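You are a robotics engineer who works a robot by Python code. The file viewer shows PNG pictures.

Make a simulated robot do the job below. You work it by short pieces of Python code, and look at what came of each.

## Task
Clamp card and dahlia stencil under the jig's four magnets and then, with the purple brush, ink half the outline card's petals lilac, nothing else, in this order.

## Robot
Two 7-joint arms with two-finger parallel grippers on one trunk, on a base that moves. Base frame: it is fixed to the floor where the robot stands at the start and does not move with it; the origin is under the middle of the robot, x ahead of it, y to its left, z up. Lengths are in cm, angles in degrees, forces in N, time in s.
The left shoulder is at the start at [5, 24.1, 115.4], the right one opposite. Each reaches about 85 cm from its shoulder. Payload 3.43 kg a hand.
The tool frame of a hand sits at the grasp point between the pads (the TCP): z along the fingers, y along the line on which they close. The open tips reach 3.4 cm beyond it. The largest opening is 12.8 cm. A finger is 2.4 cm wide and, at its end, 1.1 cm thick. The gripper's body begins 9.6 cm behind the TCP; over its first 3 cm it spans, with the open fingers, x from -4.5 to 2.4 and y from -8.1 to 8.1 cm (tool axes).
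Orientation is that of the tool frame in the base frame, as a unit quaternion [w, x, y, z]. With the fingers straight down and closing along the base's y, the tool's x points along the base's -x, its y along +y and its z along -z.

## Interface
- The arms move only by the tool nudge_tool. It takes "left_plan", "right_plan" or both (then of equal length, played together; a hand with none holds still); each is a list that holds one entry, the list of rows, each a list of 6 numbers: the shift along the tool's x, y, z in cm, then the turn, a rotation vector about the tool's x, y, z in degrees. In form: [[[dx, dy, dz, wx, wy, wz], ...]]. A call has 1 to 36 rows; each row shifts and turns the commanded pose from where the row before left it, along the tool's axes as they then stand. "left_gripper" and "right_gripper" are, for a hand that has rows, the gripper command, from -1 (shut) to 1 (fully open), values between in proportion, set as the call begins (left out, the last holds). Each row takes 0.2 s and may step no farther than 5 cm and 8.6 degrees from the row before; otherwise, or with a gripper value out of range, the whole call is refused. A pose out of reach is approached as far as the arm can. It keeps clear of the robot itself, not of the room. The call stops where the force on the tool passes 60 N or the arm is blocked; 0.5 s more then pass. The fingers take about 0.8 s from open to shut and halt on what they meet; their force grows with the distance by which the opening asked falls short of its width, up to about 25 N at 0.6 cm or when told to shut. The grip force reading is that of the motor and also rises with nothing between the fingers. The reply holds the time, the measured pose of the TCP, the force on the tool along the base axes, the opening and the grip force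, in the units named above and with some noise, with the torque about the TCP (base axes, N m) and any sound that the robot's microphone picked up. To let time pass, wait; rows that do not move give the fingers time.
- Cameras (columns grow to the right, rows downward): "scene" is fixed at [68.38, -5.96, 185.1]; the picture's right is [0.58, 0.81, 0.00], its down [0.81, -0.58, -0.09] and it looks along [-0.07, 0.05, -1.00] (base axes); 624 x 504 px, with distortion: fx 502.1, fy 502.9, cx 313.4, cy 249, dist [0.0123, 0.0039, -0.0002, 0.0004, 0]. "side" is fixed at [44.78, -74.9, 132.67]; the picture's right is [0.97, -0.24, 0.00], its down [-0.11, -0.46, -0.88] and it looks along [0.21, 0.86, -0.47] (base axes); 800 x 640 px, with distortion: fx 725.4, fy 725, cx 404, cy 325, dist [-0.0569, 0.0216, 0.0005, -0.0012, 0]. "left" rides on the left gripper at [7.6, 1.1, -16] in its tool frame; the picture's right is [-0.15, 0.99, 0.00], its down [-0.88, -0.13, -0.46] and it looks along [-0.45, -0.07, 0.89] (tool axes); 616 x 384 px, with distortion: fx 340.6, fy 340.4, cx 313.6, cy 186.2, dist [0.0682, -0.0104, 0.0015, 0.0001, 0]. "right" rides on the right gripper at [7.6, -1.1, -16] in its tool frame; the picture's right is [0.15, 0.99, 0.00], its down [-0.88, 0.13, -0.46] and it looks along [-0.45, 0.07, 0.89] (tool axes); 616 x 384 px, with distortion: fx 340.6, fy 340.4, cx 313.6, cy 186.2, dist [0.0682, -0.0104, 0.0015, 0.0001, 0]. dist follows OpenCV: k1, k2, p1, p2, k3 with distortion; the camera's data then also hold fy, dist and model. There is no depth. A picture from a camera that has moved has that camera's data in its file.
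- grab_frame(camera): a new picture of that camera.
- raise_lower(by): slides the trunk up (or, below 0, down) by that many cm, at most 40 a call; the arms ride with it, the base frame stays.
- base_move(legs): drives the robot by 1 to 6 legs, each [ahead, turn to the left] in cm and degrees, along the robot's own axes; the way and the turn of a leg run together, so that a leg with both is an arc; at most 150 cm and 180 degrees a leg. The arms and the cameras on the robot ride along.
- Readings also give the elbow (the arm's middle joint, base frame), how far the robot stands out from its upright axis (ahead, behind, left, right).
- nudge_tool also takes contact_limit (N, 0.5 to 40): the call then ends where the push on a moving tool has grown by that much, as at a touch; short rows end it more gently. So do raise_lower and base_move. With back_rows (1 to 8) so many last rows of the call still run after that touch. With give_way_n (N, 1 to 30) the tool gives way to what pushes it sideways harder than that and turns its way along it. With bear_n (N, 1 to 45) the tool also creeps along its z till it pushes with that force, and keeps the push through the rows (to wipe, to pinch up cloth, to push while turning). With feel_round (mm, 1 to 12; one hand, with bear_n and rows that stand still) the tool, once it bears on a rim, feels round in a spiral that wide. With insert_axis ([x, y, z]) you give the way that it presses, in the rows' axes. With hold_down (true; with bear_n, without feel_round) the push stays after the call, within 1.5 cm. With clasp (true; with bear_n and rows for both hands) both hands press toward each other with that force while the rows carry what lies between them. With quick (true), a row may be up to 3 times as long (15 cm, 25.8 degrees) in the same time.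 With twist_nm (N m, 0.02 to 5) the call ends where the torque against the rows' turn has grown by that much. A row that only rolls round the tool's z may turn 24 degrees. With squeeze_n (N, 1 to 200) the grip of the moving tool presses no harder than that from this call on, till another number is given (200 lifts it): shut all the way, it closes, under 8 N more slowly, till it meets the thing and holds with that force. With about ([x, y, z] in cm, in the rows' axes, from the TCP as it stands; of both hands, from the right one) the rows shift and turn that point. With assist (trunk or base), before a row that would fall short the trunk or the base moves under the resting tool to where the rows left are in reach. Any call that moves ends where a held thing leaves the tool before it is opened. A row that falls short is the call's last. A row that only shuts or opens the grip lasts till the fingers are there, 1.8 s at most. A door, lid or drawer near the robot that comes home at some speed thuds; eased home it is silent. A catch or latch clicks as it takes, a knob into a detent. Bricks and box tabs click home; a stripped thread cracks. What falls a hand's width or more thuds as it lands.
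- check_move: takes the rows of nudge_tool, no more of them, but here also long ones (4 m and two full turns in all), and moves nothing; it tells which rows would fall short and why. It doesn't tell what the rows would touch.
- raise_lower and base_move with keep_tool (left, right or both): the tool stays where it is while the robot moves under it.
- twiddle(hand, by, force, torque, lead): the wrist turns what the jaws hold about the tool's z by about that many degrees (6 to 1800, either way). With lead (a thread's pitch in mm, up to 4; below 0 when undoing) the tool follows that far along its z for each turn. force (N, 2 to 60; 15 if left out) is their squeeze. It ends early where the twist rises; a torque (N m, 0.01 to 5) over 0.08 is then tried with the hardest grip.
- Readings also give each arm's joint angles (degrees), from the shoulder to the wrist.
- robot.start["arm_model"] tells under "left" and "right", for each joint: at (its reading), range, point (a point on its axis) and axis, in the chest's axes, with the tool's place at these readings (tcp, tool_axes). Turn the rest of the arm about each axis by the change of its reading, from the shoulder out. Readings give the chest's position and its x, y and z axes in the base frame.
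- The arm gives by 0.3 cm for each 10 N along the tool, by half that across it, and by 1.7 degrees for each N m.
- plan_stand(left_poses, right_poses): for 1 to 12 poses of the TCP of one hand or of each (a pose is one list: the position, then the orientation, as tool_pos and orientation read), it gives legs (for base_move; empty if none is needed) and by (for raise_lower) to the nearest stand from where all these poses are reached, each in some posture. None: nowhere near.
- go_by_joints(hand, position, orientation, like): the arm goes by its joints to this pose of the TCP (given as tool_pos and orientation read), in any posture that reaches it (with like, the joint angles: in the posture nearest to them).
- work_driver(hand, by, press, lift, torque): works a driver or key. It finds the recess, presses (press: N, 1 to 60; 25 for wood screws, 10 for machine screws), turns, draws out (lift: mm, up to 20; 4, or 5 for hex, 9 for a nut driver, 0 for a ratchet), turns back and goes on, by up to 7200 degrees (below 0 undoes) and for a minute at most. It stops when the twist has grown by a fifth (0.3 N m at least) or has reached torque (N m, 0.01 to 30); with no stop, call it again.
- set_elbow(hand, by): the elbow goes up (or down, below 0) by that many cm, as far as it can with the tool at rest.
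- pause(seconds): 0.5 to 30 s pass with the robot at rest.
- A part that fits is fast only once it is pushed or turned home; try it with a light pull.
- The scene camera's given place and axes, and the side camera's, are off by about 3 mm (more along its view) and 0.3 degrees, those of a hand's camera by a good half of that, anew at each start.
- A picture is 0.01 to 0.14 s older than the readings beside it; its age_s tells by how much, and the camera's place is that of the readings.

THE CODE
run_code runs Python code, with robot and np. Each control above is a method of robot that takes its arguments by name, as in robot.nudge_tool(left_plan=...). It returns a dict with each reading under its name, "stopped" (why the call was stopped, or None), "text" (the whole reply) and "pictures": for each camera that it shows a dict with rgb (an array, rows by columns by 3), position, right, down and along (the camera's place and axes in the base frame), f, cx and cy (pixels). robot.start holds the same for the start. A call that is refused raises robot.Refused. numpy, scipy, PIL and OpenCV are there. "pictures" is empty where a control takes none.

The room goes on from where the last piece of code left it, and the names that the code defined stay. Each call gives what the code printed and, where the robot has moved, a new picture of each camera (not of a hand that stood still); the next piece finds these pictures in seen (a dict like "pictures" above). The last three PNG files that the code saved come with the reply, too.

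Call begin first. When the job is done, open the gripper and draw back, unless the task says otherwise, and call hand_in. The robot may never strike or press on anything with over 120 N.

Request:
begin()

```text
The code runs in /workdir/runs/start0.
time_s: 0.0
left_tool_pos: [52.04, 17.68, 108.21]
left_orientation: [0.0, 0.001, 1.0, 0.0]
left_force: [-0.6, 0.3, 1.4]
left_ft_torque: [0.02, 0.02, 0.0]
left_gripper_width: 12.79
left_finger_force: 0.0
left_joint angles: [105.2, 30.1, -83.4, 76.9, -80.0, 106.6, -131.0]
left_elbow: [31.8, 37.93, 122.81]
right_tool_pos: [35.12, -12.48, 108.79]
right_orientation: [0.0, -0.001, 1.0, 0.0]
right_force: [0.3, 0.2, -0.7]
right_ft_torque: [0.0, 0.0, 0.0]
right_gripper_width: 12.82
right_finger_force: 0.0
right_joint angles: [96.1, 32.5, -62.7, 114.2, -71.4, 115.2, -92.9]
right_elbow: [31.73, -39.41, 118.97]
trunk travel left (down, up): [-32.5, 7.6]
robot x, y, heading: [-0.19, 0.17, 0.0]
stands out: [56.9, 28.0, 44.6, 46.1]
chest position: [0.01, -0.01, 115.46]
chest axes: [[1.0, 0.0, 0.0], [0.0, 1.0, 0.0], [0.0, 0.0, 1.0]]
at 0 s; pictures: scene, right, left, side
```

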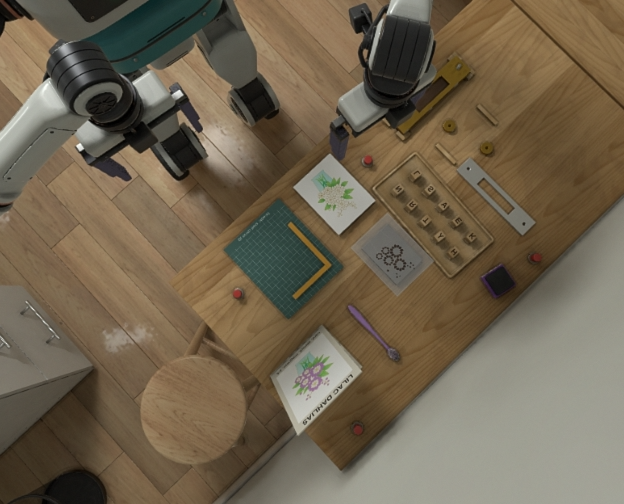

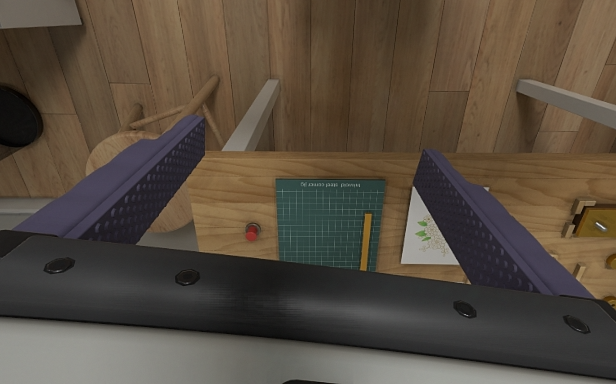

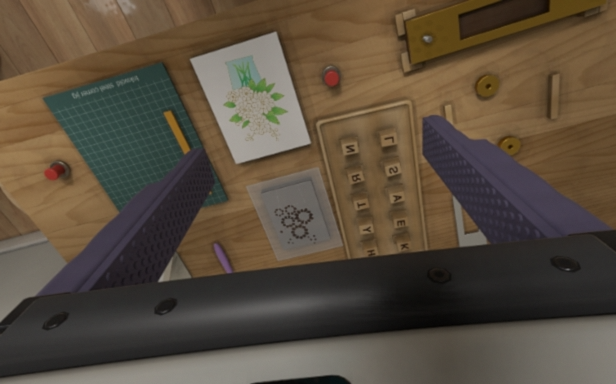

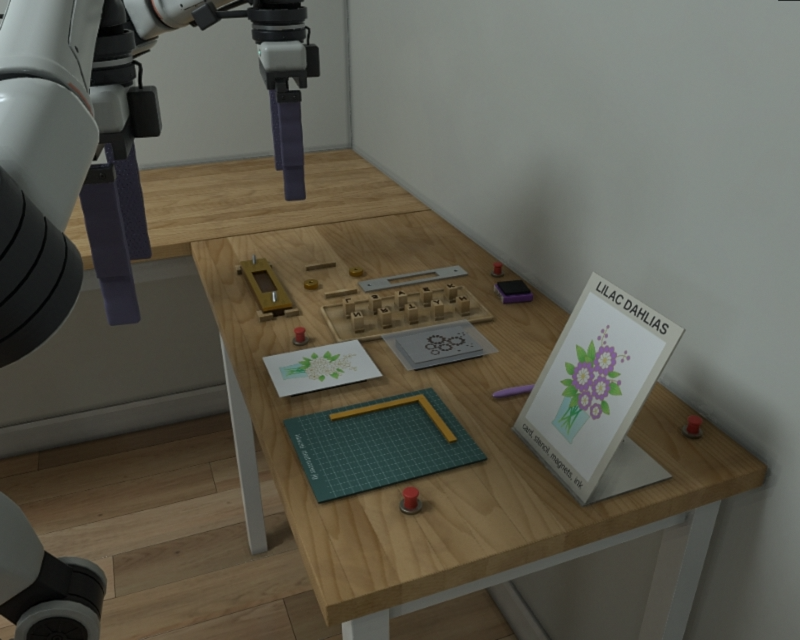

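```python
import numpy as np, cv2
from PIL import Image
P=robot.start['pictures']
print(robot.start.keys())
for k,v in P.items():
    print(k,{a:(b if a!='rgb' else b.shape) for a,b in v.items()})
def crop(img,box,s,name):
    x0,y0,x1,y1=box
    im=Image.fromarray(img[y0:y1,x0:x1]).resize((int((x1-x0)*s),int((y1-y0)*s)),Image.LANCZOS)
    im.save(name)
crop(P['scene']['rgb'],(200,120,560,460),3,'a.png')
crop(P['side']['rgb'],(240,240,720,530),2.5,'b.png')
crop(P['left']['rgb'],(20,10,420,280),3,'c.png')
print(robot.start['arm_model'])
```

```text
dict_keys(['stopped', 'text', 'time_s', 'left_tool_pos', 'left_orientation', 'left_force', 'left_ft_torque', 'left_gripper_width', 'left_finger_force', 'left_joint angles', 'left_elbow', 'right_tool_pos', 'right_orientation', 'right_force', 'right_ft_torque', 'right_gripper_width', 'right_finger_force', 'right_joint angles', 'right_elbow', 'trunk travel left (down, up)', 'robot x, y, heading', 'stands out', 'chest position', 'chest axes', 'pictures', 'arm_model'])
scene {'position': array([ 68.38,  -5.96, 185.1 ]), 'right': array([0.5823, 0.813 , 0.    ]), 'down': array([ 0.8099, -0.58  , -0.0876]), 'along': array([-0.0712,  0.051 , -0.9962]), 'f': 502.1, 'cx': 313.4, 'cy': 249.0, 'fy': 502.9, 'dist': array([ 0.0123,  0.0039, -0.0002,  0.0004,  0.    ]), 'model': 'radial', 'age_s': 0.096, 'rgb': (504, 624, 3)}
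right {'position': array([ 27.37, -13.65, 124.93]), 'right': array([-1.467e-01,  9.891e-01,  2.000e-04]), 'down': array([0.8808, 0.1306, 0.4551]), 'along': array([ 0.4501,  0.067 , -0.8905]), 'f': 340.6, 'cx': 313.6, 'cy': 186.2, 'fy': 340.4, 'dist': array([ 0.0682, -0.0104,  0.0015,  0.0001,  0.    ]), 'model': 'radial', 'age_s': 0.021, 'rgb': (384, 616, 3)}
left {'position': array([ 44.23,  18.69, 124.21]), 'right': array([0.1462, 0.9893, 0.0011]), 'down': array([ 0.8805, -0.1306,  0.4556]), 'along': array([ 0.4509, -0.0657, -0.8901]), 'f': 340.6, 'cx': 313.6, 'cy': 186.2, 'fy': 340.4, 'dist': array([ 0.0682, -0.0104,  0.0015,  0.0001,  0.    ]), 'model': 'radial', 'age_s': 0.038, 'rgb': (384, 616, 3)}
side {'position': array([ 44.78, -74.9 , 132.67]), 'right': array([ 0.9715, -0.237 ,  0.    ]), 'down': array([-0.1114, -0.4564, -0.8828]), 'along': array([ 0.2093,  0.8576, -0.4698]), 'f': 725.4, 'cx': 404.0, 'cy': 325.0, 'fy': 725.0, 'dist': array([-0.0569,  0.0216,  0.0005, -0.0012,  0.    ]), 'model': 'radial', 'age_s': 0.081, 'rgb': (640, 800, 3)}
{'left': {'at': [105.22, 30.14, -83.45, 76.91, -79.97, 106.63, -130.98], 'range': [[-66.0, 170.0], [-23.0, 147.0], [-147.0, 147.0], [2.0, 144.0], [-164.0, 164.0], [-115.0, 115.0], [-172.0, 172.0]], 'point': [[5.0, 17.67, 0.0], [5.0, 24.11, 0.0], [12.76, 28.78, 2.11], [31.77, 37.96, 7.52], [39.23, 32.39, 10.6], [52.05, 17.63, 16.44], [52.05, 17.63, 10.94]], 'axis': [[0.0, -1.0, 0.0], [-0.2626, 0.0, 0.9649], [-0.8345, -0.5021, -0.2271], [0.3162, -0.0987, -0.9436], [-0.6286, 0.7232, -0.2863], [0.7548, 0.6559, -0.0004], [0.0002, 0.0003, 1.0]], 'slides': [False, False, False, False, False, False, False], 'tcp': [52.04, 17.63, -7.16], 'tool_axes': [[-1.0, -0.0002, 0.0002], [-0.0002, 1.0, -0.0003], [-0.0002, -0.0003, -1.0]]}, 'right':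 {'at': [96.06, 32.52, -62.72, 114.19, -71.39, 115.16, -92.89], 'range': [[-66.0, 170.0], [-23.0, 147.0], [-147.0, 147.0], [2.0, 144.0], [-164.0, 164.0], [-115.0, 115.0], [-172.0, 172.0]], 'point': [[5.0, -17.68, 0.0], [5.0, -24.12, 0.0], [12.8, -29.11, 0.83], [31.85, -39.28, 3.77], [34.16, -30.97, 8.43], [35.1, -12.53, 17.11], [35.09, -12.53, 11.61]], 'axis': [[0.0, -1.0, 0.0], [0.1056, 0.0, -0.9944], [0.8385, -0.5376, 0.0891], [-0.3389, -0.3864, 0.8578], [0.0457, 0.9039, 0.4252], [-0.9987, 0.0504, 0.0001], [-0.0001, 0.0, -1.0]], 'slides': [False, False, False, False, False, False, False], 'tcp': [35.09, -12.53, -6.49], 'tool_axes': [[-1.0, 0.0001, 0.0001], [0.0001, 1.0, 0.0], [-0.0001, 0.0, -1.0]]}}
at 0 s; pictures: a.png, b.png, c.png
```

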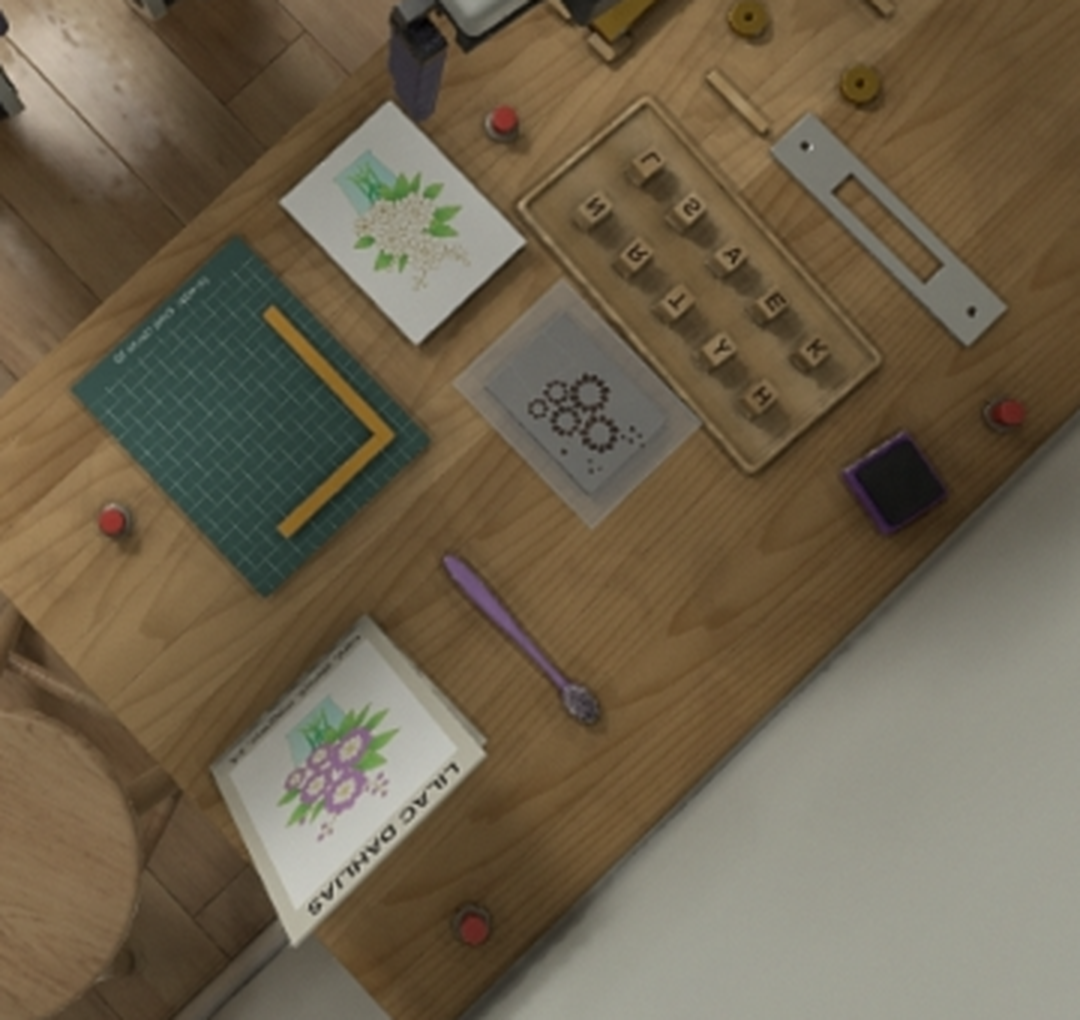

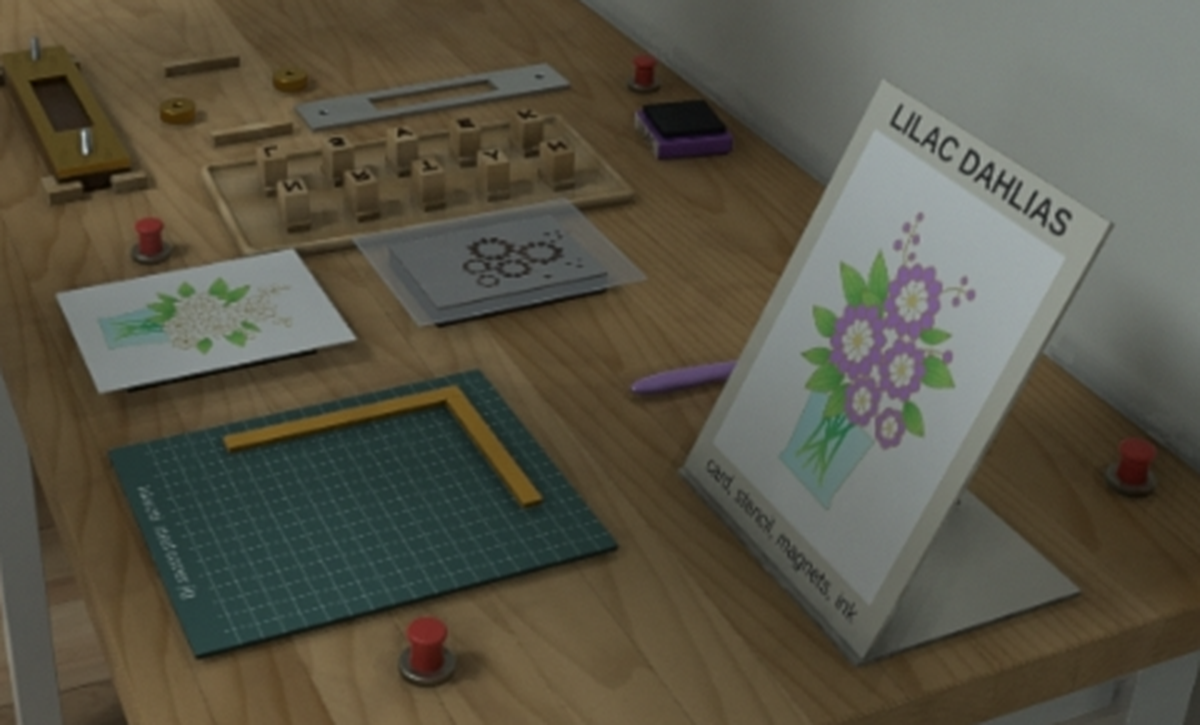

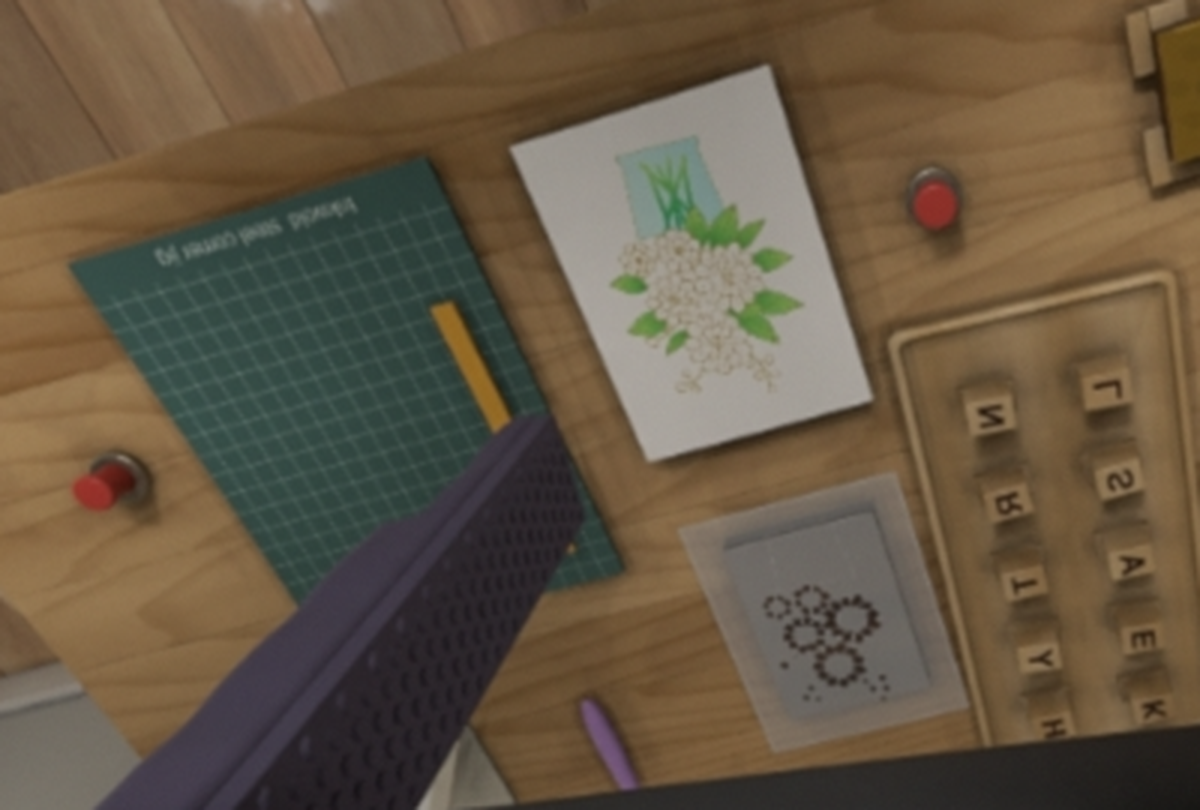

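```python
from scipy.spatial.transform import Rotation as Rot
def K(c): return np.array([[c['f'],0,c['cx']],[0,c['fy'],c['cy']],[0,0,1.]])
def Rc(c):
    M=np.array([c['right'],c['down'],c['along']],float)
    u,s,vt=np.linalg.svd(M); return u@vt
def ray(c,uv):
    p=cv2.undistortPoints(np.array(uv,float).reshape(-1,1,2),K(c),np.array(c['dist'],float)).reshape(2)
    d=Rc(c).T@np.array([p[0],p[1],1.]); return np.array(c['position'],float),d/np.linalg.norm(d)
def onz(c,uv,z):
    o,d=ray(c,uv); return o+d*(z-o[2])/d[2]
def proj(c,X):
    X=np.array(X,float).reshape(-1,3)
    Y=(X-np.array(c['position']))@Rc(c).T
    p,_=cv2.projectPoints(Y,np.zeros(3),np.zeros(3),K(c),np.array(c['dist'],float))
    return p.reshape(-1,2)
def tri(obs):
    A=np.zeros((3,3));b=np.zeros(3);rs=[]
    for c,uv in obs:
        o,d=ray(c,uv);M=np.eye(3)-np.outer(d,d);A+=M;b+=M@o;rs.append((o,d))
    X=np.linalg.solve(A,b)
    return X,[round(float(np.linalg.norm(np.cross(X-o,d))),2) for o,d in rs]
np.set_printoptions(precision=2,suppress=True)
def A(u,v): return (P['scene'],(200+(u+.5)/3-.5,120+(v+.5)/3-.5))
def B(u,v): return (P['side'],(240+(u+.5)/2.5-.5,240+(v+.5)/2.5-.5))
def C(u,v): return (P['left'],(20+(u+.5)/3-.5,10+(v+.5)/3-.5))
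pts={
'card NR':[A(279,203),B(101,391),C(510,148)],
'card NL':[A(390,100),B(56,295),C(769,65)],
'card FL':[A(526,243),B(295,250),C(872,400)],
'card FR':[A(418,344),B(355,340),C(648,461)],
'st NR':[A(453,383),B(421,325),C(680,529)],
'st NL':[A(562,279),B(354,238),C(894,472)],
'st FL':[A(702,423),B(569,199),C(969,708)],
'st FR':[A(594,528),B(647,279),C(776,751)],
'mat NR':[A(72,388),B(197,655),C(70,265)],
'mat NL':[A(237,235),B(110,452),C(427,157)],
'mat FL':[A(430,440),B(478,370),C(624,570)],
'mat FR':[A(266,598),B(617,545)],
'mag1 top':[A(112,522),B(427,629),C(94,492)],
'mag2 top':[A(505,120),B(149,224),C(935,205)],
'mag3 top':[A(1010,413),B(645,61)],
'mag4 top':[A(474,929),B(1137,447)],
'brush end':[A(447,558),B(632,387),C(587,700)],
'pad':[A(897,483),B(685,117)],
'L in':[A(376,434),B(444,400)],
'L end1':[A(269,312),B(225,441),C(441,305)],
'L end2':[A(283,533),B(533,500)],
}
T={}
for k,o in pts.items():
    T[k],e=tri(o);print(k,T[k],e)
```

```text
card NR [47.62  3.53 81.35] [0.31, 0.18, 0.39]
card NL [46.12 14.12 81.18] [0.33, 0.13, 0.36]
card FL [59.96 15.94 81.14] [0.3, 0.22, 0.37]
card FR [61.31  5.51 81.2 ] [0.25, 0.15, 0.32]
st NR [64.98  6.01 81.21] [0.24, 0.25, 0.37]
st NL [63.53 16.44 81.2 ] [0.24, 0.23, 0.35]
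st FL [77.38 18.37 81.08] [0.16, 0.25, 0.29]
st FR [78.71  7.97 81.08] [0.21, 0.22, 0.32]
mat NR [ 49.75 -15.85  80.26] [0.18, 0.17, 0.33]
mat NL [47.59 -0.18 80.2 ] [0.23, 0.19, 0.37]
mat FL [67.24  2.47 80.21] [0.24, 0.23, 0.34]
mat FR [ 69.6  -13.23  80.48] [0.07, 0.07]
mag1 top [ 59.1  -18.61  81.96] [0.28, 0.23, 0.42]
mag2 top [52.02 19.72 81.91] [0.42, 0.19, 0.42]
mag3 top [88.86 35.47 82.21] [0.15, 0.15]
mag4 top [ 95.38 -14.48  82.35] [0.01, 0.01]
brush end [74.49 -1.36 80.41] [0.28, 0.26, 0.37]
pad [88.26 26.36 82.05] [0.09, 0.09]
L in [64.81 -0.49 80.88] [0.13, 0.13]
L end1 [53.29 -1.49 80.75] [0.38, 0.17, 0.38]
L end2 [66.67 -9.68 80.97] [0.07, 0.07]
at 0 s; pictures: none, as the robot has not moved
```

```python
S=P['scene']
for n,uv,z in [('wheelL',(268,118),5),('wheelR',(195,170),5),('tableNR',(171,281),80),('tableFR',(340,471),80),('table near',(470,8),80),('wall1',(623,197),80),('stool',(195,410),45),('stoolfront',(240,375),45)]:
    print(n,onz(S,uv,z))
R_=P['right']
for n,uv,z in [('legR foot',(272,82),0),('legL foot',(521,85),0),('edge',(210,152),80),('edge',(610,155),80)]:
    print(n,onz(R_,uv,z))
def q2R(q): return Rot.from_quat([q[1],q[2],q[3],q[0]]).as_matrix()
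def R2q(R):
    q=Rot.from_matrix(R).as_quat(); return [float(q[3]),float(q[0]),float(q[1]),float(q[2])]
R0=np.array([[-1,0,0],[0,1,0],[0,0,-1.]])
def Rz(a): return Rot.from_euler('z',a,degrees=True).as_matrix()
def Ry(a): return Rot.from_euler('y',a,degrees=True).as_matrix()
def Rx(a): return Rot.from_euler('x',a,degrees=True).as_matrix()
def down(yaw=0,pitch=0,roll=0):
    # pitch>0: fingers point forward (along yaw dir)
    return Rz(yaw)@Ry(-pitch)@Rx(roll)@R0
last=dict(robot.start)
def upd(r):
    global last
    last.update({k:v for k,v in r.items()}); return r
def pose(h): return np.array(last[h+'_tool_pos'],float),q2R(last[h+'_orientation'])
def rows_to(p0,Ra,p1,Rb,step=3.0,ang=6.0,nmin=1):
    rv=Rot.from_matrix(Ra.T@Rb).as_rotvec()
    n=max(nmin,int(np.ceil(np.linalg.norm(p1-p0)/step)),int(np.ceil(np.degrees(np.linalg.norm(rv))/ang)))
    rows=[];Rk=Ra.copy()
    for i in range(n):
        d=Rk.T@((p1-p0)/n)
        rows.append([float(x) for x in d]+[float(x) for x in np.degrees(rv/n)])
        Rk=Rk@Rot.from_rotvec(rv/n).as_matrix()
    return rows
def show(h,r=None):
    p,R=pose(h)
    yaw=np.degrees(np.arctan2(-R[0,1],R[1,1]))
    print(h,'pos',p,'z-axis',np.round(R[:,2],3).tolist(),'yaw %.1f'%yaw,'F',last[h+'_force'],'w',last[h+'_gripper_width'],'gf',last[h+'_finger_force'],'stop',last.get('stopped'),'t',last['time_s'])
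def nudge(h,rows,grip=None,**kw):
    a={h+'_plan':[rows]}
    if grip is not None: a[h+'_gripper']=float(grip)
    a.update(kw)
    return upd(robot.nudge_tool(**a))
def go(h,p,R=None,grip=None,step=3.0,ang=6.0,quiet=False,**kw):
    p0,Ra=pose(h)
    if R is None: R=Ra
    rows=rows_to(p0,Ra,np.array(p,float),R,step,ang)
    while rows:
        r=nudge(h,rows[:36],grip,**kw); rows=rows[36:]
        if r['stopped']: break
    if not quiet: show(h)
    return r
def chk(h,p,R):
    p0,Ra=pose(h)
    rows=rows_to(p0,Ra,np.array(p,float),R,5,8)
    r=robot.check_move(**{h+'_plan':[rows]}); return r['text']
def grab(cam):
    r=robot.grab_frame(camera=cam); return r['pictures'][cam]
for h,ps in [('right',[[95.4,-14.5,84.5]]),('left',[[88.9,35.5,84.5]]),('left',[[71,12,84.3]]),('right',[[58,-6,84]]),('right',[[82,-1,84]])]:
    r=robot.plan_stand(**{h+'_poses':[p+R2q(down(8)) for p in ps]}); print(h,ps,r['text'])
```

```text
wheelL [ 6.48 17.81  5.  ]
wheelR [  6.87 -15.04   5.  ]
tableNR [ 49.   -28.65  80.  ]
tableFR [100.5  -22.37  80.  ]
table near [37.9  57.89 80.  ]
wall1 [89.93 58.86 80.  ]
stool [ 75.29 -50.53  45.  ]
stoolfront [ 74.78 -35.27  45.  ]
legR foot [ 51.63 -24.92   0.  ]
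legL foot [40.51 61.57  0.  ]
edge [ 46.88 -25.41  80.  ]
edge [39.41 28.87 80.  ]
right [[95.4, -14.5, 84.5]] legs: [[0.0, -18.4], [23.72, 0.0], [0.0, 78.4]]
by: 0.0
left [[88.9, 35.5, 84.5]] legs: [[0.0, 18.4], [23.72, 0.0], [0.0, -48.4]]
by: 0.0
left [[71, 12, 84.3]] legs: [[22.5, 0.0]]
by: 0.0
right [[58, -6, 84]] legs: [[0.0, 45.0], [10.61, 0.0], [0.0, -45.0]]
by: 0.0
right [[82, -1, 84]] legs: [[30.0, 0.0], [0.0, 15.0]]
by: 0.0
at 0 s; pictures: scene, side
```

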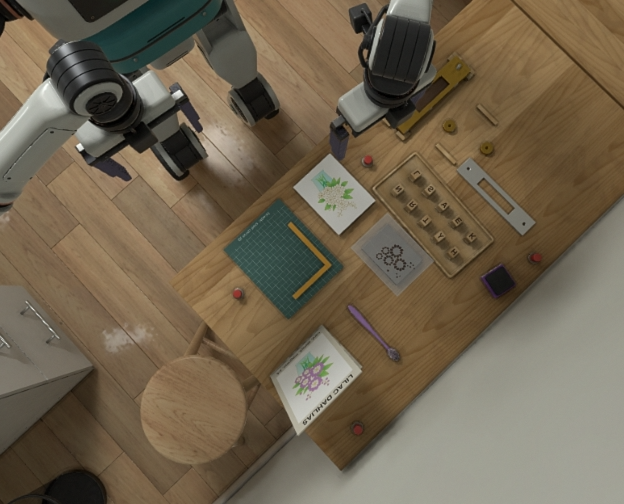

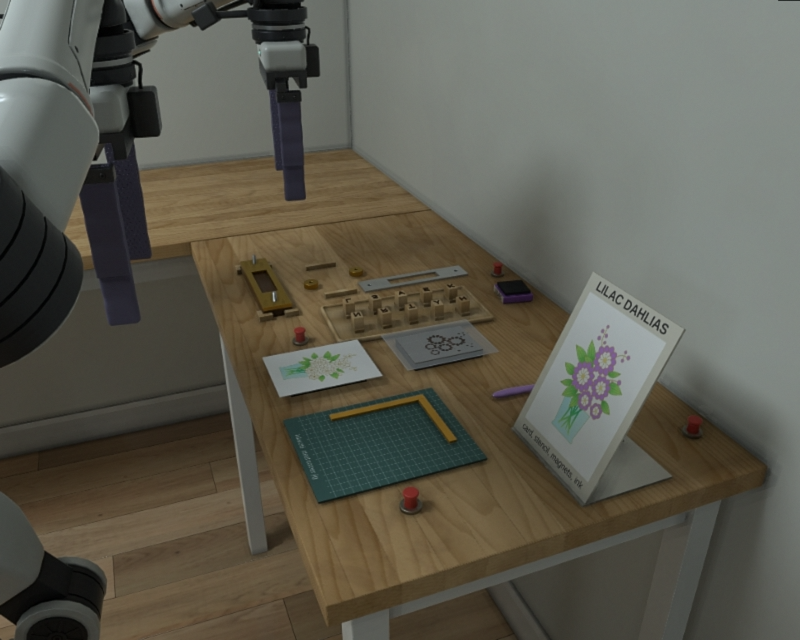

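```python
for z in (40,60,70,80,90):
    print(z,onz(S,(165,52),z),onz(S,(130,72),z),onz(S,(215,12),z))
print(tri([(S,(262,103)),(P['side'],(75,600))]))
crop(S['rgb'],(0,0,320,220),3,'a.png')
print(chk('right',[45,-10,100],down(8)))
print(chk('left',[54,10,86],down(8)))
```

```text
40 [-15.95  -0.25  40.  ] [-16.89 -12.22  40.  ] [-17.51  19.03  40.  ]
60 [-4.32 -1.04 60.  ] [ -5.13 -11.35  60.  ] [-5.67 15.59 60.  ]
70 [ 1.49 -1.43 70.  ] [  0.74 -10.92  70.  ] [ 0.25 13.87 70.  ]
80 [ 7.3  -1.82 80.  ] [  6.62 -10.49  80.  ] [ 6.17 12.14 80.  ]
90 [13.11 -2.22 90.  ] [ 12.49 -10.06  90.  ] [12.09 10.42 90.  ]
(array([13.59, 14.25, 41.15]), [0.54, 0.54])
every row is in reach
every row is in reach
at 0 s; pictures: scene, side, a.png
```

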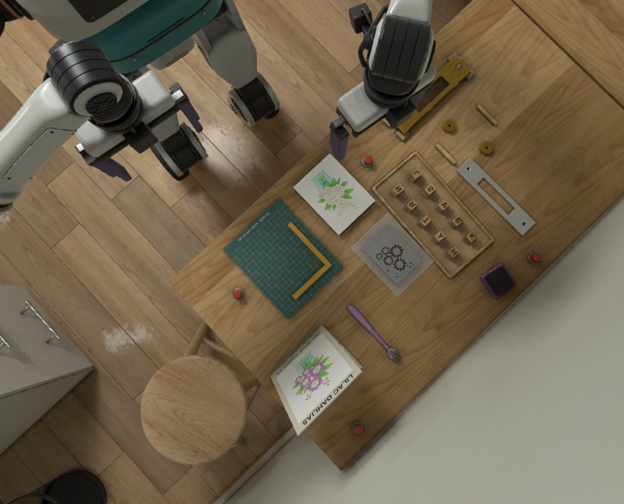

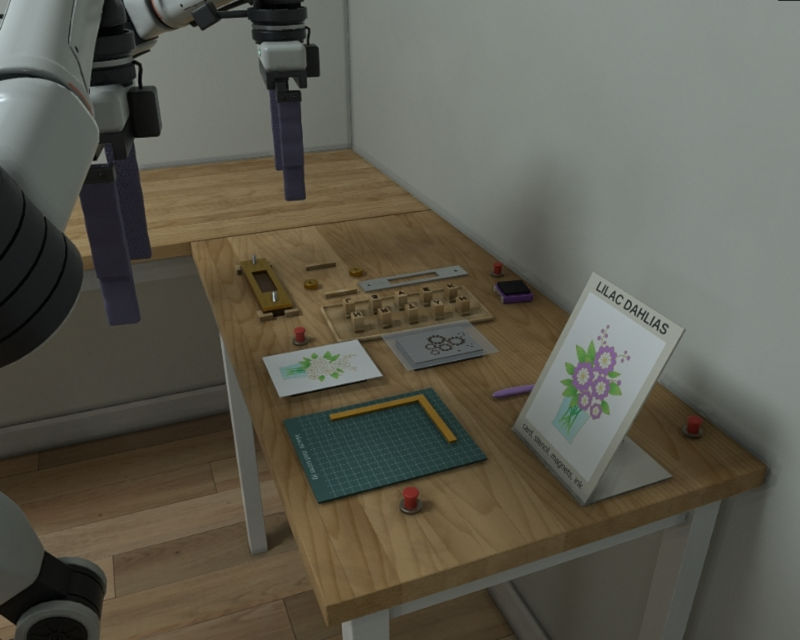

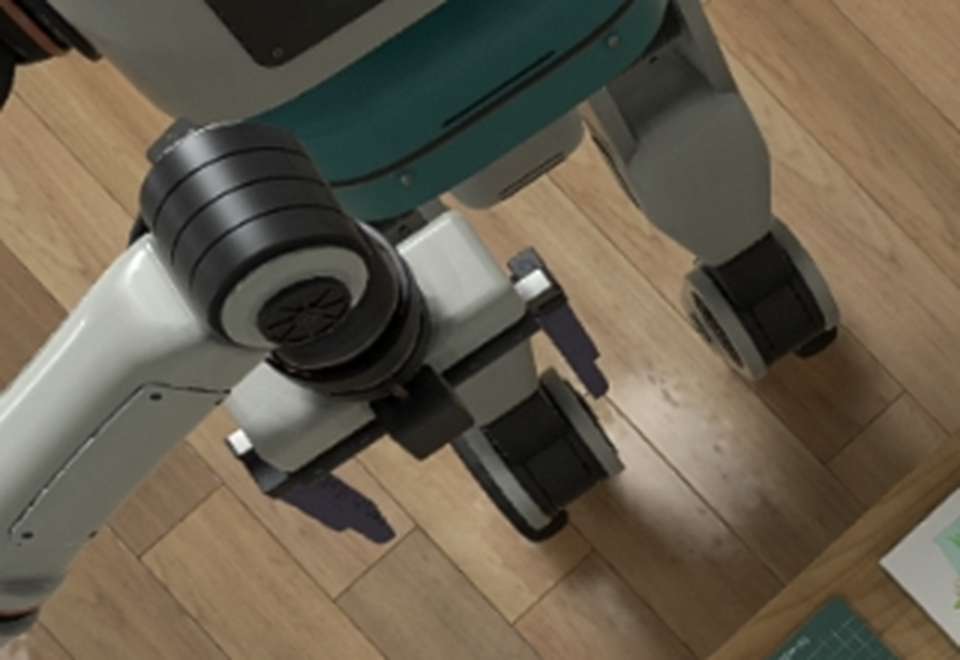

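```python
r=upd(robot.base_move(legs=[[0,7.8],[18,0]]));print(r['text'])
```

```text
time_s: 2.4
left_tool_pos: [66.92, 27.08, 108.19]
left_orientation: [0.0, -0.071, 0.997, -0.001]
left_force: [-0.5, 0.2, 0.4]
left_ft_torque: [-0.01, 0.02, 0.01]
left_gripper_width: 12.79
left_finger_force: 0.1
left_joint angles: [105.2, 30.1, -83.4, 77.0, -80.0, 106.6, -130.9]
left_elbow: [43.73, 44.37, 122.92]
right_tool_pos: [54.3, -4.91, 108.87]
right_orientation: [-0.001, -0.071, 0.997, 0.0]
right_force: [-0.1, -0.3, 0.1]
right_ft_torque: [0.04, 0.02, -0.02]
right_gripper_width: 12.82
right_finger_force: 0.0
right_joint angles: [96.1, 32.4, -62.7, 114.2, -71.4, 115.1, -92.8]
right_elbow: [55.14, -31.68, 119.03]
trunk travel left (down, up): [-32.5, 7.6]
robot x, y, heading: [17.46, 2.23, 8.0]
stands out: [56.9, 28.0, 44.6, 46.1]
chest position: [18.05, 2.51, 115.33]
chest axes: [[0.9901, 0.1401, -0.0004], [-0.1401, 0.9901, 0.0], [0.0004, 0.0001, 1.0]]
at 2 s; pictures: scene, right, left, side
```

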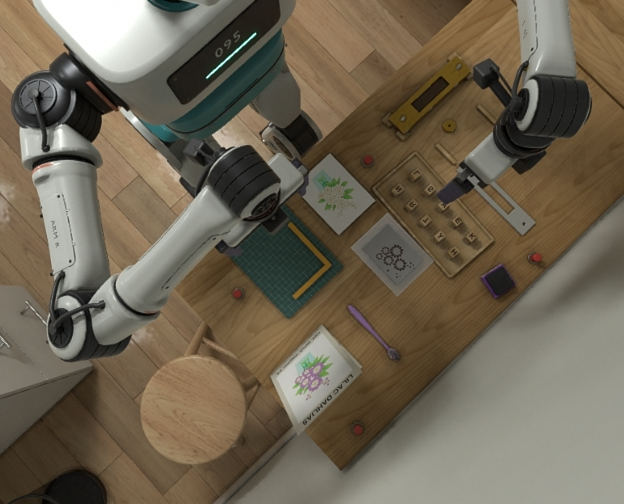

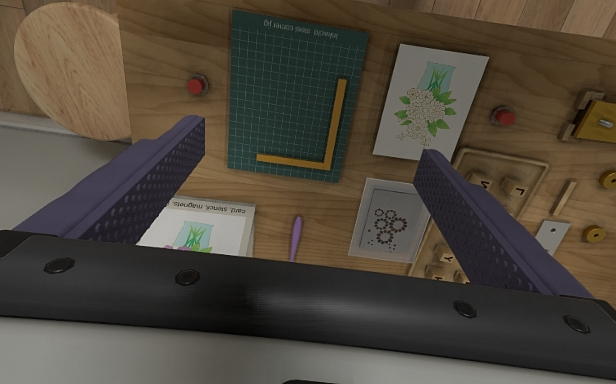

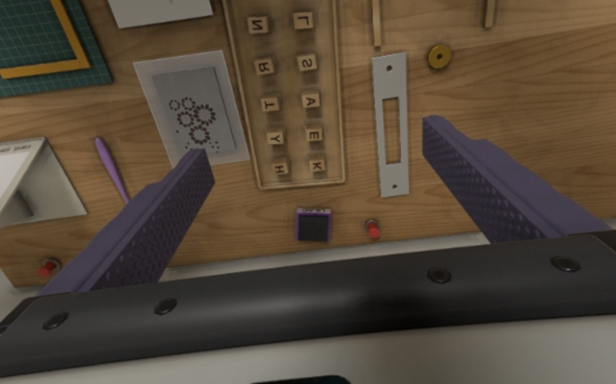

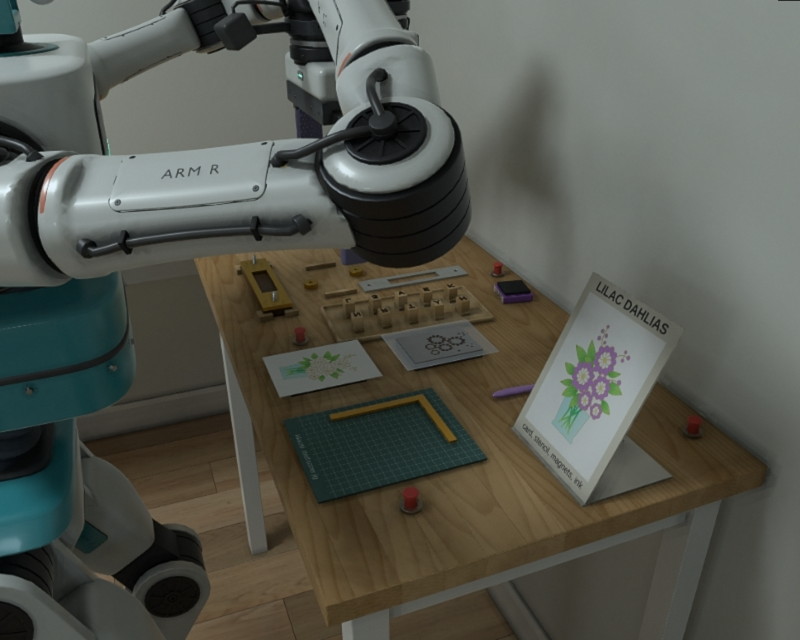

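```python
V={}
def save(c,name,s=2,box=None,rot=False):
    img=c['rgb']
    if box is None: box=(0,0,img.shape[1],img.shape[0])
    crop(img,box,s,name)
go('right',[61,-5,90],down(7.8))
V['jig1']=grab('right'); save(V['jig1'],'a.png',2,(0,0,616,290))
go('right',[56,11,90],down(7.8))
V['card1']=grab('right'); save(V['card1'],'b.png',2,(0,0,616,290))
print(chk('right',[73,13,90],down(7.8)))
```

```text
right pos [60.9  -4.94 90.06] z-axis [-0.002, -0.0, -1.0] yaw 8.1 F [-0.4, 0.3, 0.2] w 12.82 gf 0.0 stop None t 4.4
right pos [56.29 10.99 89.74] z-axis [0.002, -0.002, -1.0] yaw 7.5 F [-0.4, 0.4, -0.2] w 12.82 gf 0.0 stop None t 6.1
every row is in reach
at 6 s; pictures: scene, right, side, a.png, b.png
```

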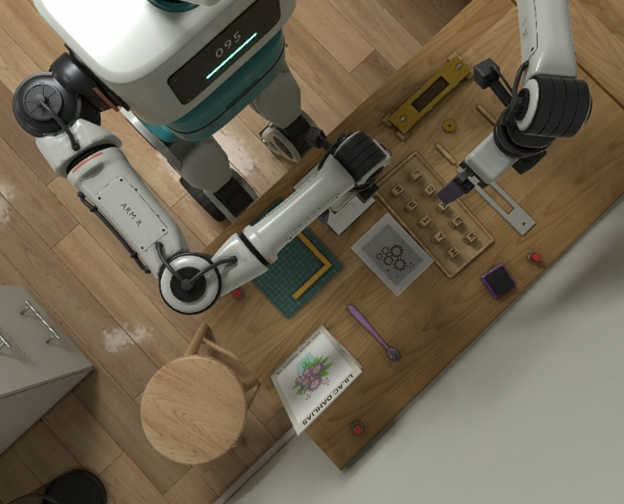

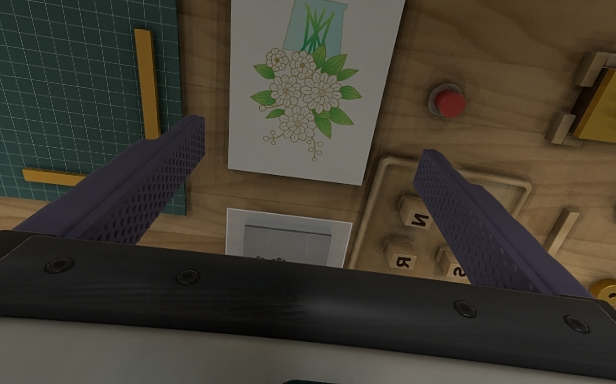

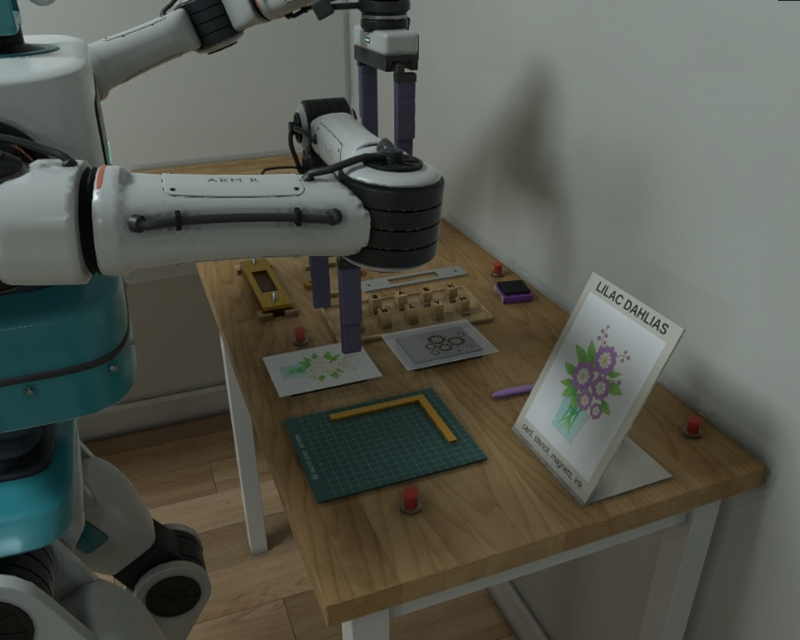

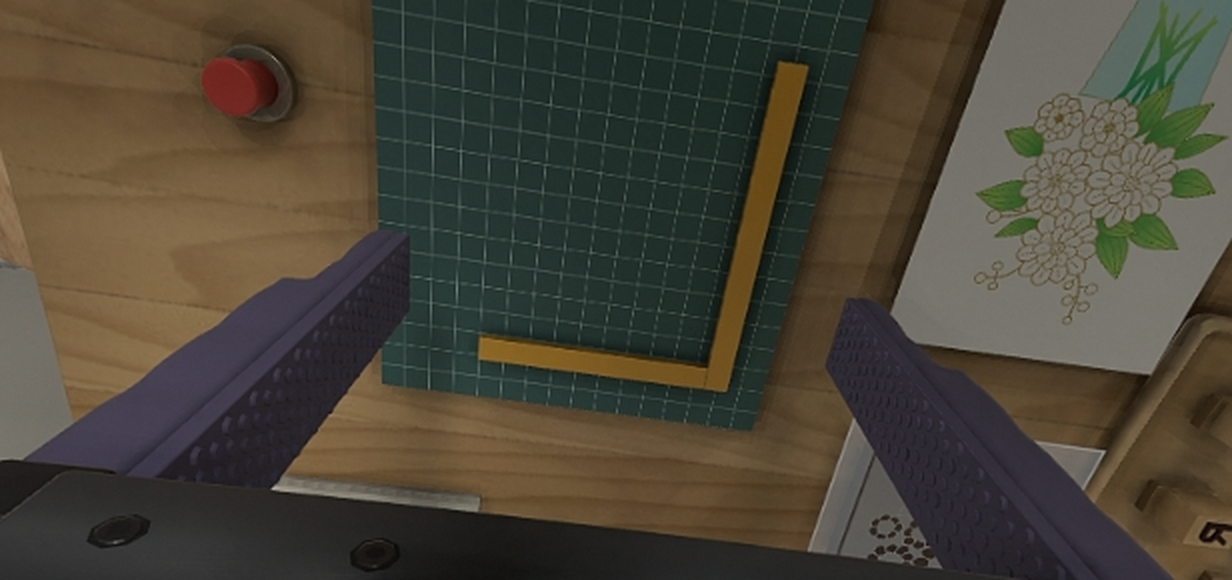

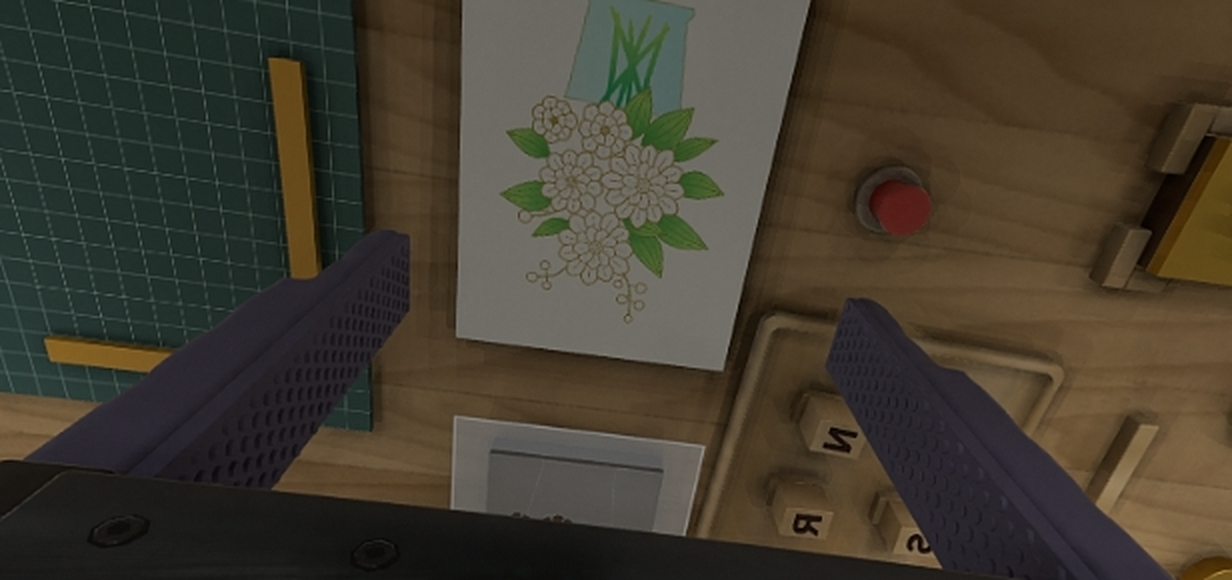

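```python
for n,o in {'sign TL':[A(487,743),B(884,80)],'sign TR':[A(295,945),B(1112,222)],'sign BL':[A(367,617),B(680,472)],'sign BR':[A(210,770),B(860,660)]}.items():
    print(n,tri(o))
print(last['right_elbow'],last['right_joint angles'])
go('right',[51,10,90],down(7.8))
V['card2']=grab('right'); save(V['card2'],'a.png',2,(0,0,616,290))
go('left',[60,36,108],down(7.8))
go('right',[69,12.5,91],down(7.8))
print(last['right_elbow'],last['right_joint angles'])
V['st1']=grab('right'); save(V['st1'],'b.png',2,(0,0,616,290))
```

```text
sign TL (array([83.4 , -6.63, 99.38]), [0.24, 0.24])
sign TR (array([ 85.83, -21.59,  99.55]), [0.03, 0.03])
sign BL (array([74.66, -8.31, 80.2 ]), [0.14, 0.14])
sign BR (array([ 76.89, -23.05,  80.54]), [0.01, 0.01])
[56.91, -18.85, 112.68] [85.1, 8.6, -88.0, 96.3, -94.8, 91.9, -91.9]
right pos [50.86  9.96 90.32] z-axis [0.004, 0.002, -1.0] yaw 7.5 F [-0.1, 0.6, -0.3] w 12.82 gf 0.0 stop None t 6.9
left pos [ 60.03  36.22 108.17] z-axis [0.002, 0.002, -1.0] yaw 7.6 F [0.1, 0.0, -0.3] w 12.79 gf 0.1 stop None t 8.1
right pos [69.   12.57 90.91] z-axis [-0.008, -0.001, -1.0] yaw 8.0 F [0.1, -0.1, 0.4] w 12.82 gf 0.1 stop None t 9.9
[56.93, -14.51, 114.0] [87.4, 0.7, -87.0, 61.9, -93.4, 91.5, -119.0]
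at 10 s; pictures: scene, right, left, side, a.png, b.png
```

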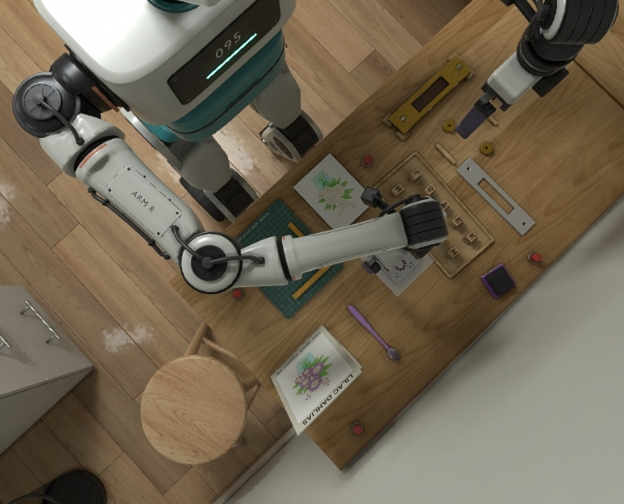

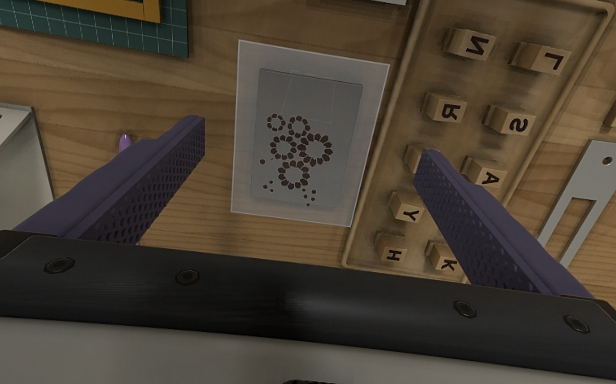

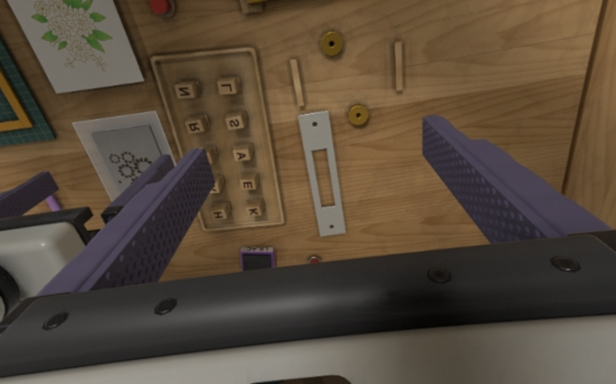

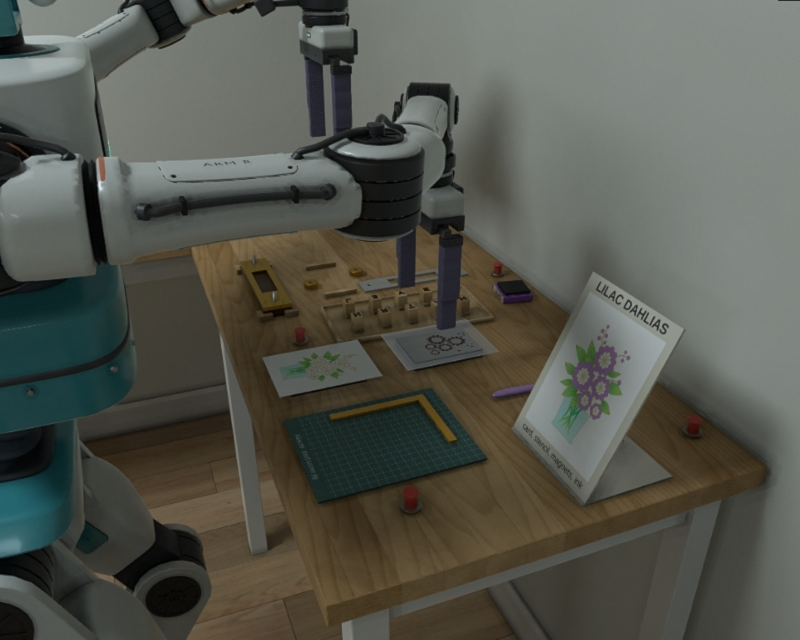

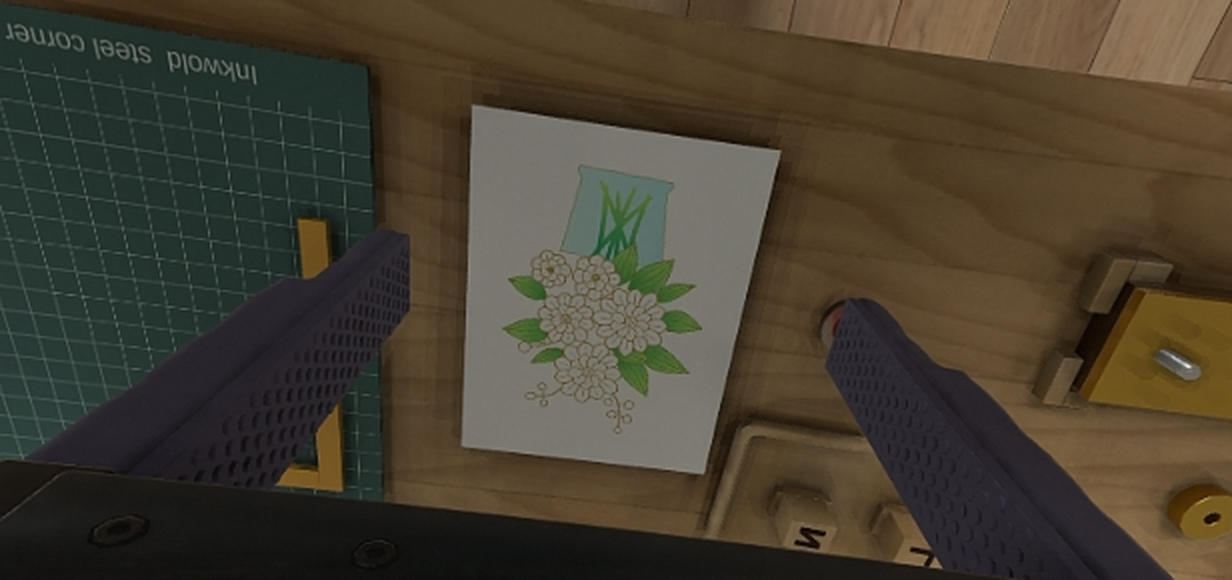

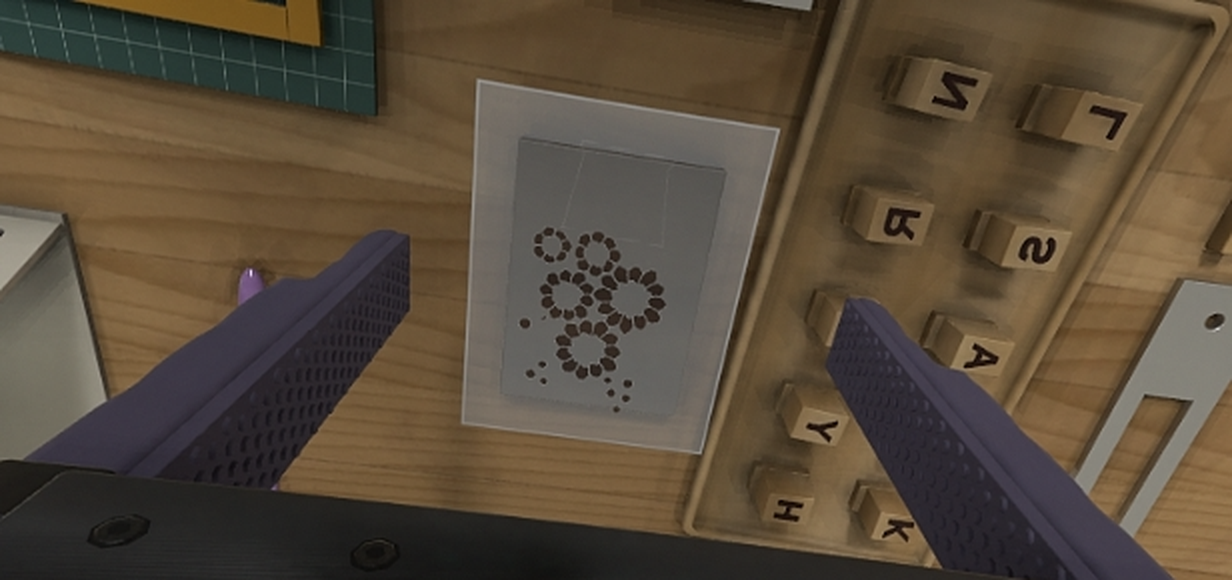

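```python
go('right',[71,3,91],down(7.8,15))
V['br1']=grab('right'); save(V['br1'],'a.png',2,(0,0,616,290))
print(last['right_elbow'],last['right_joint angles'])
print(chk('right',[80,8,87],down(-30,35)))
```

```text
right pos [71.07  3.04 90.84] z-axis [0.26, 0.037, -0.965] yaw 7.8 F [-0.7, 0.0, 0.0] w 12.82 gf 0.0 stop None t 11.2
[57.11, -26.84, 114.31] [88.3, 23.1, -90.6, 92.8, -105.9, 83.6, -108.9]
every row is in reach
at 11 s; pictures: scene, right, side, a.png
```

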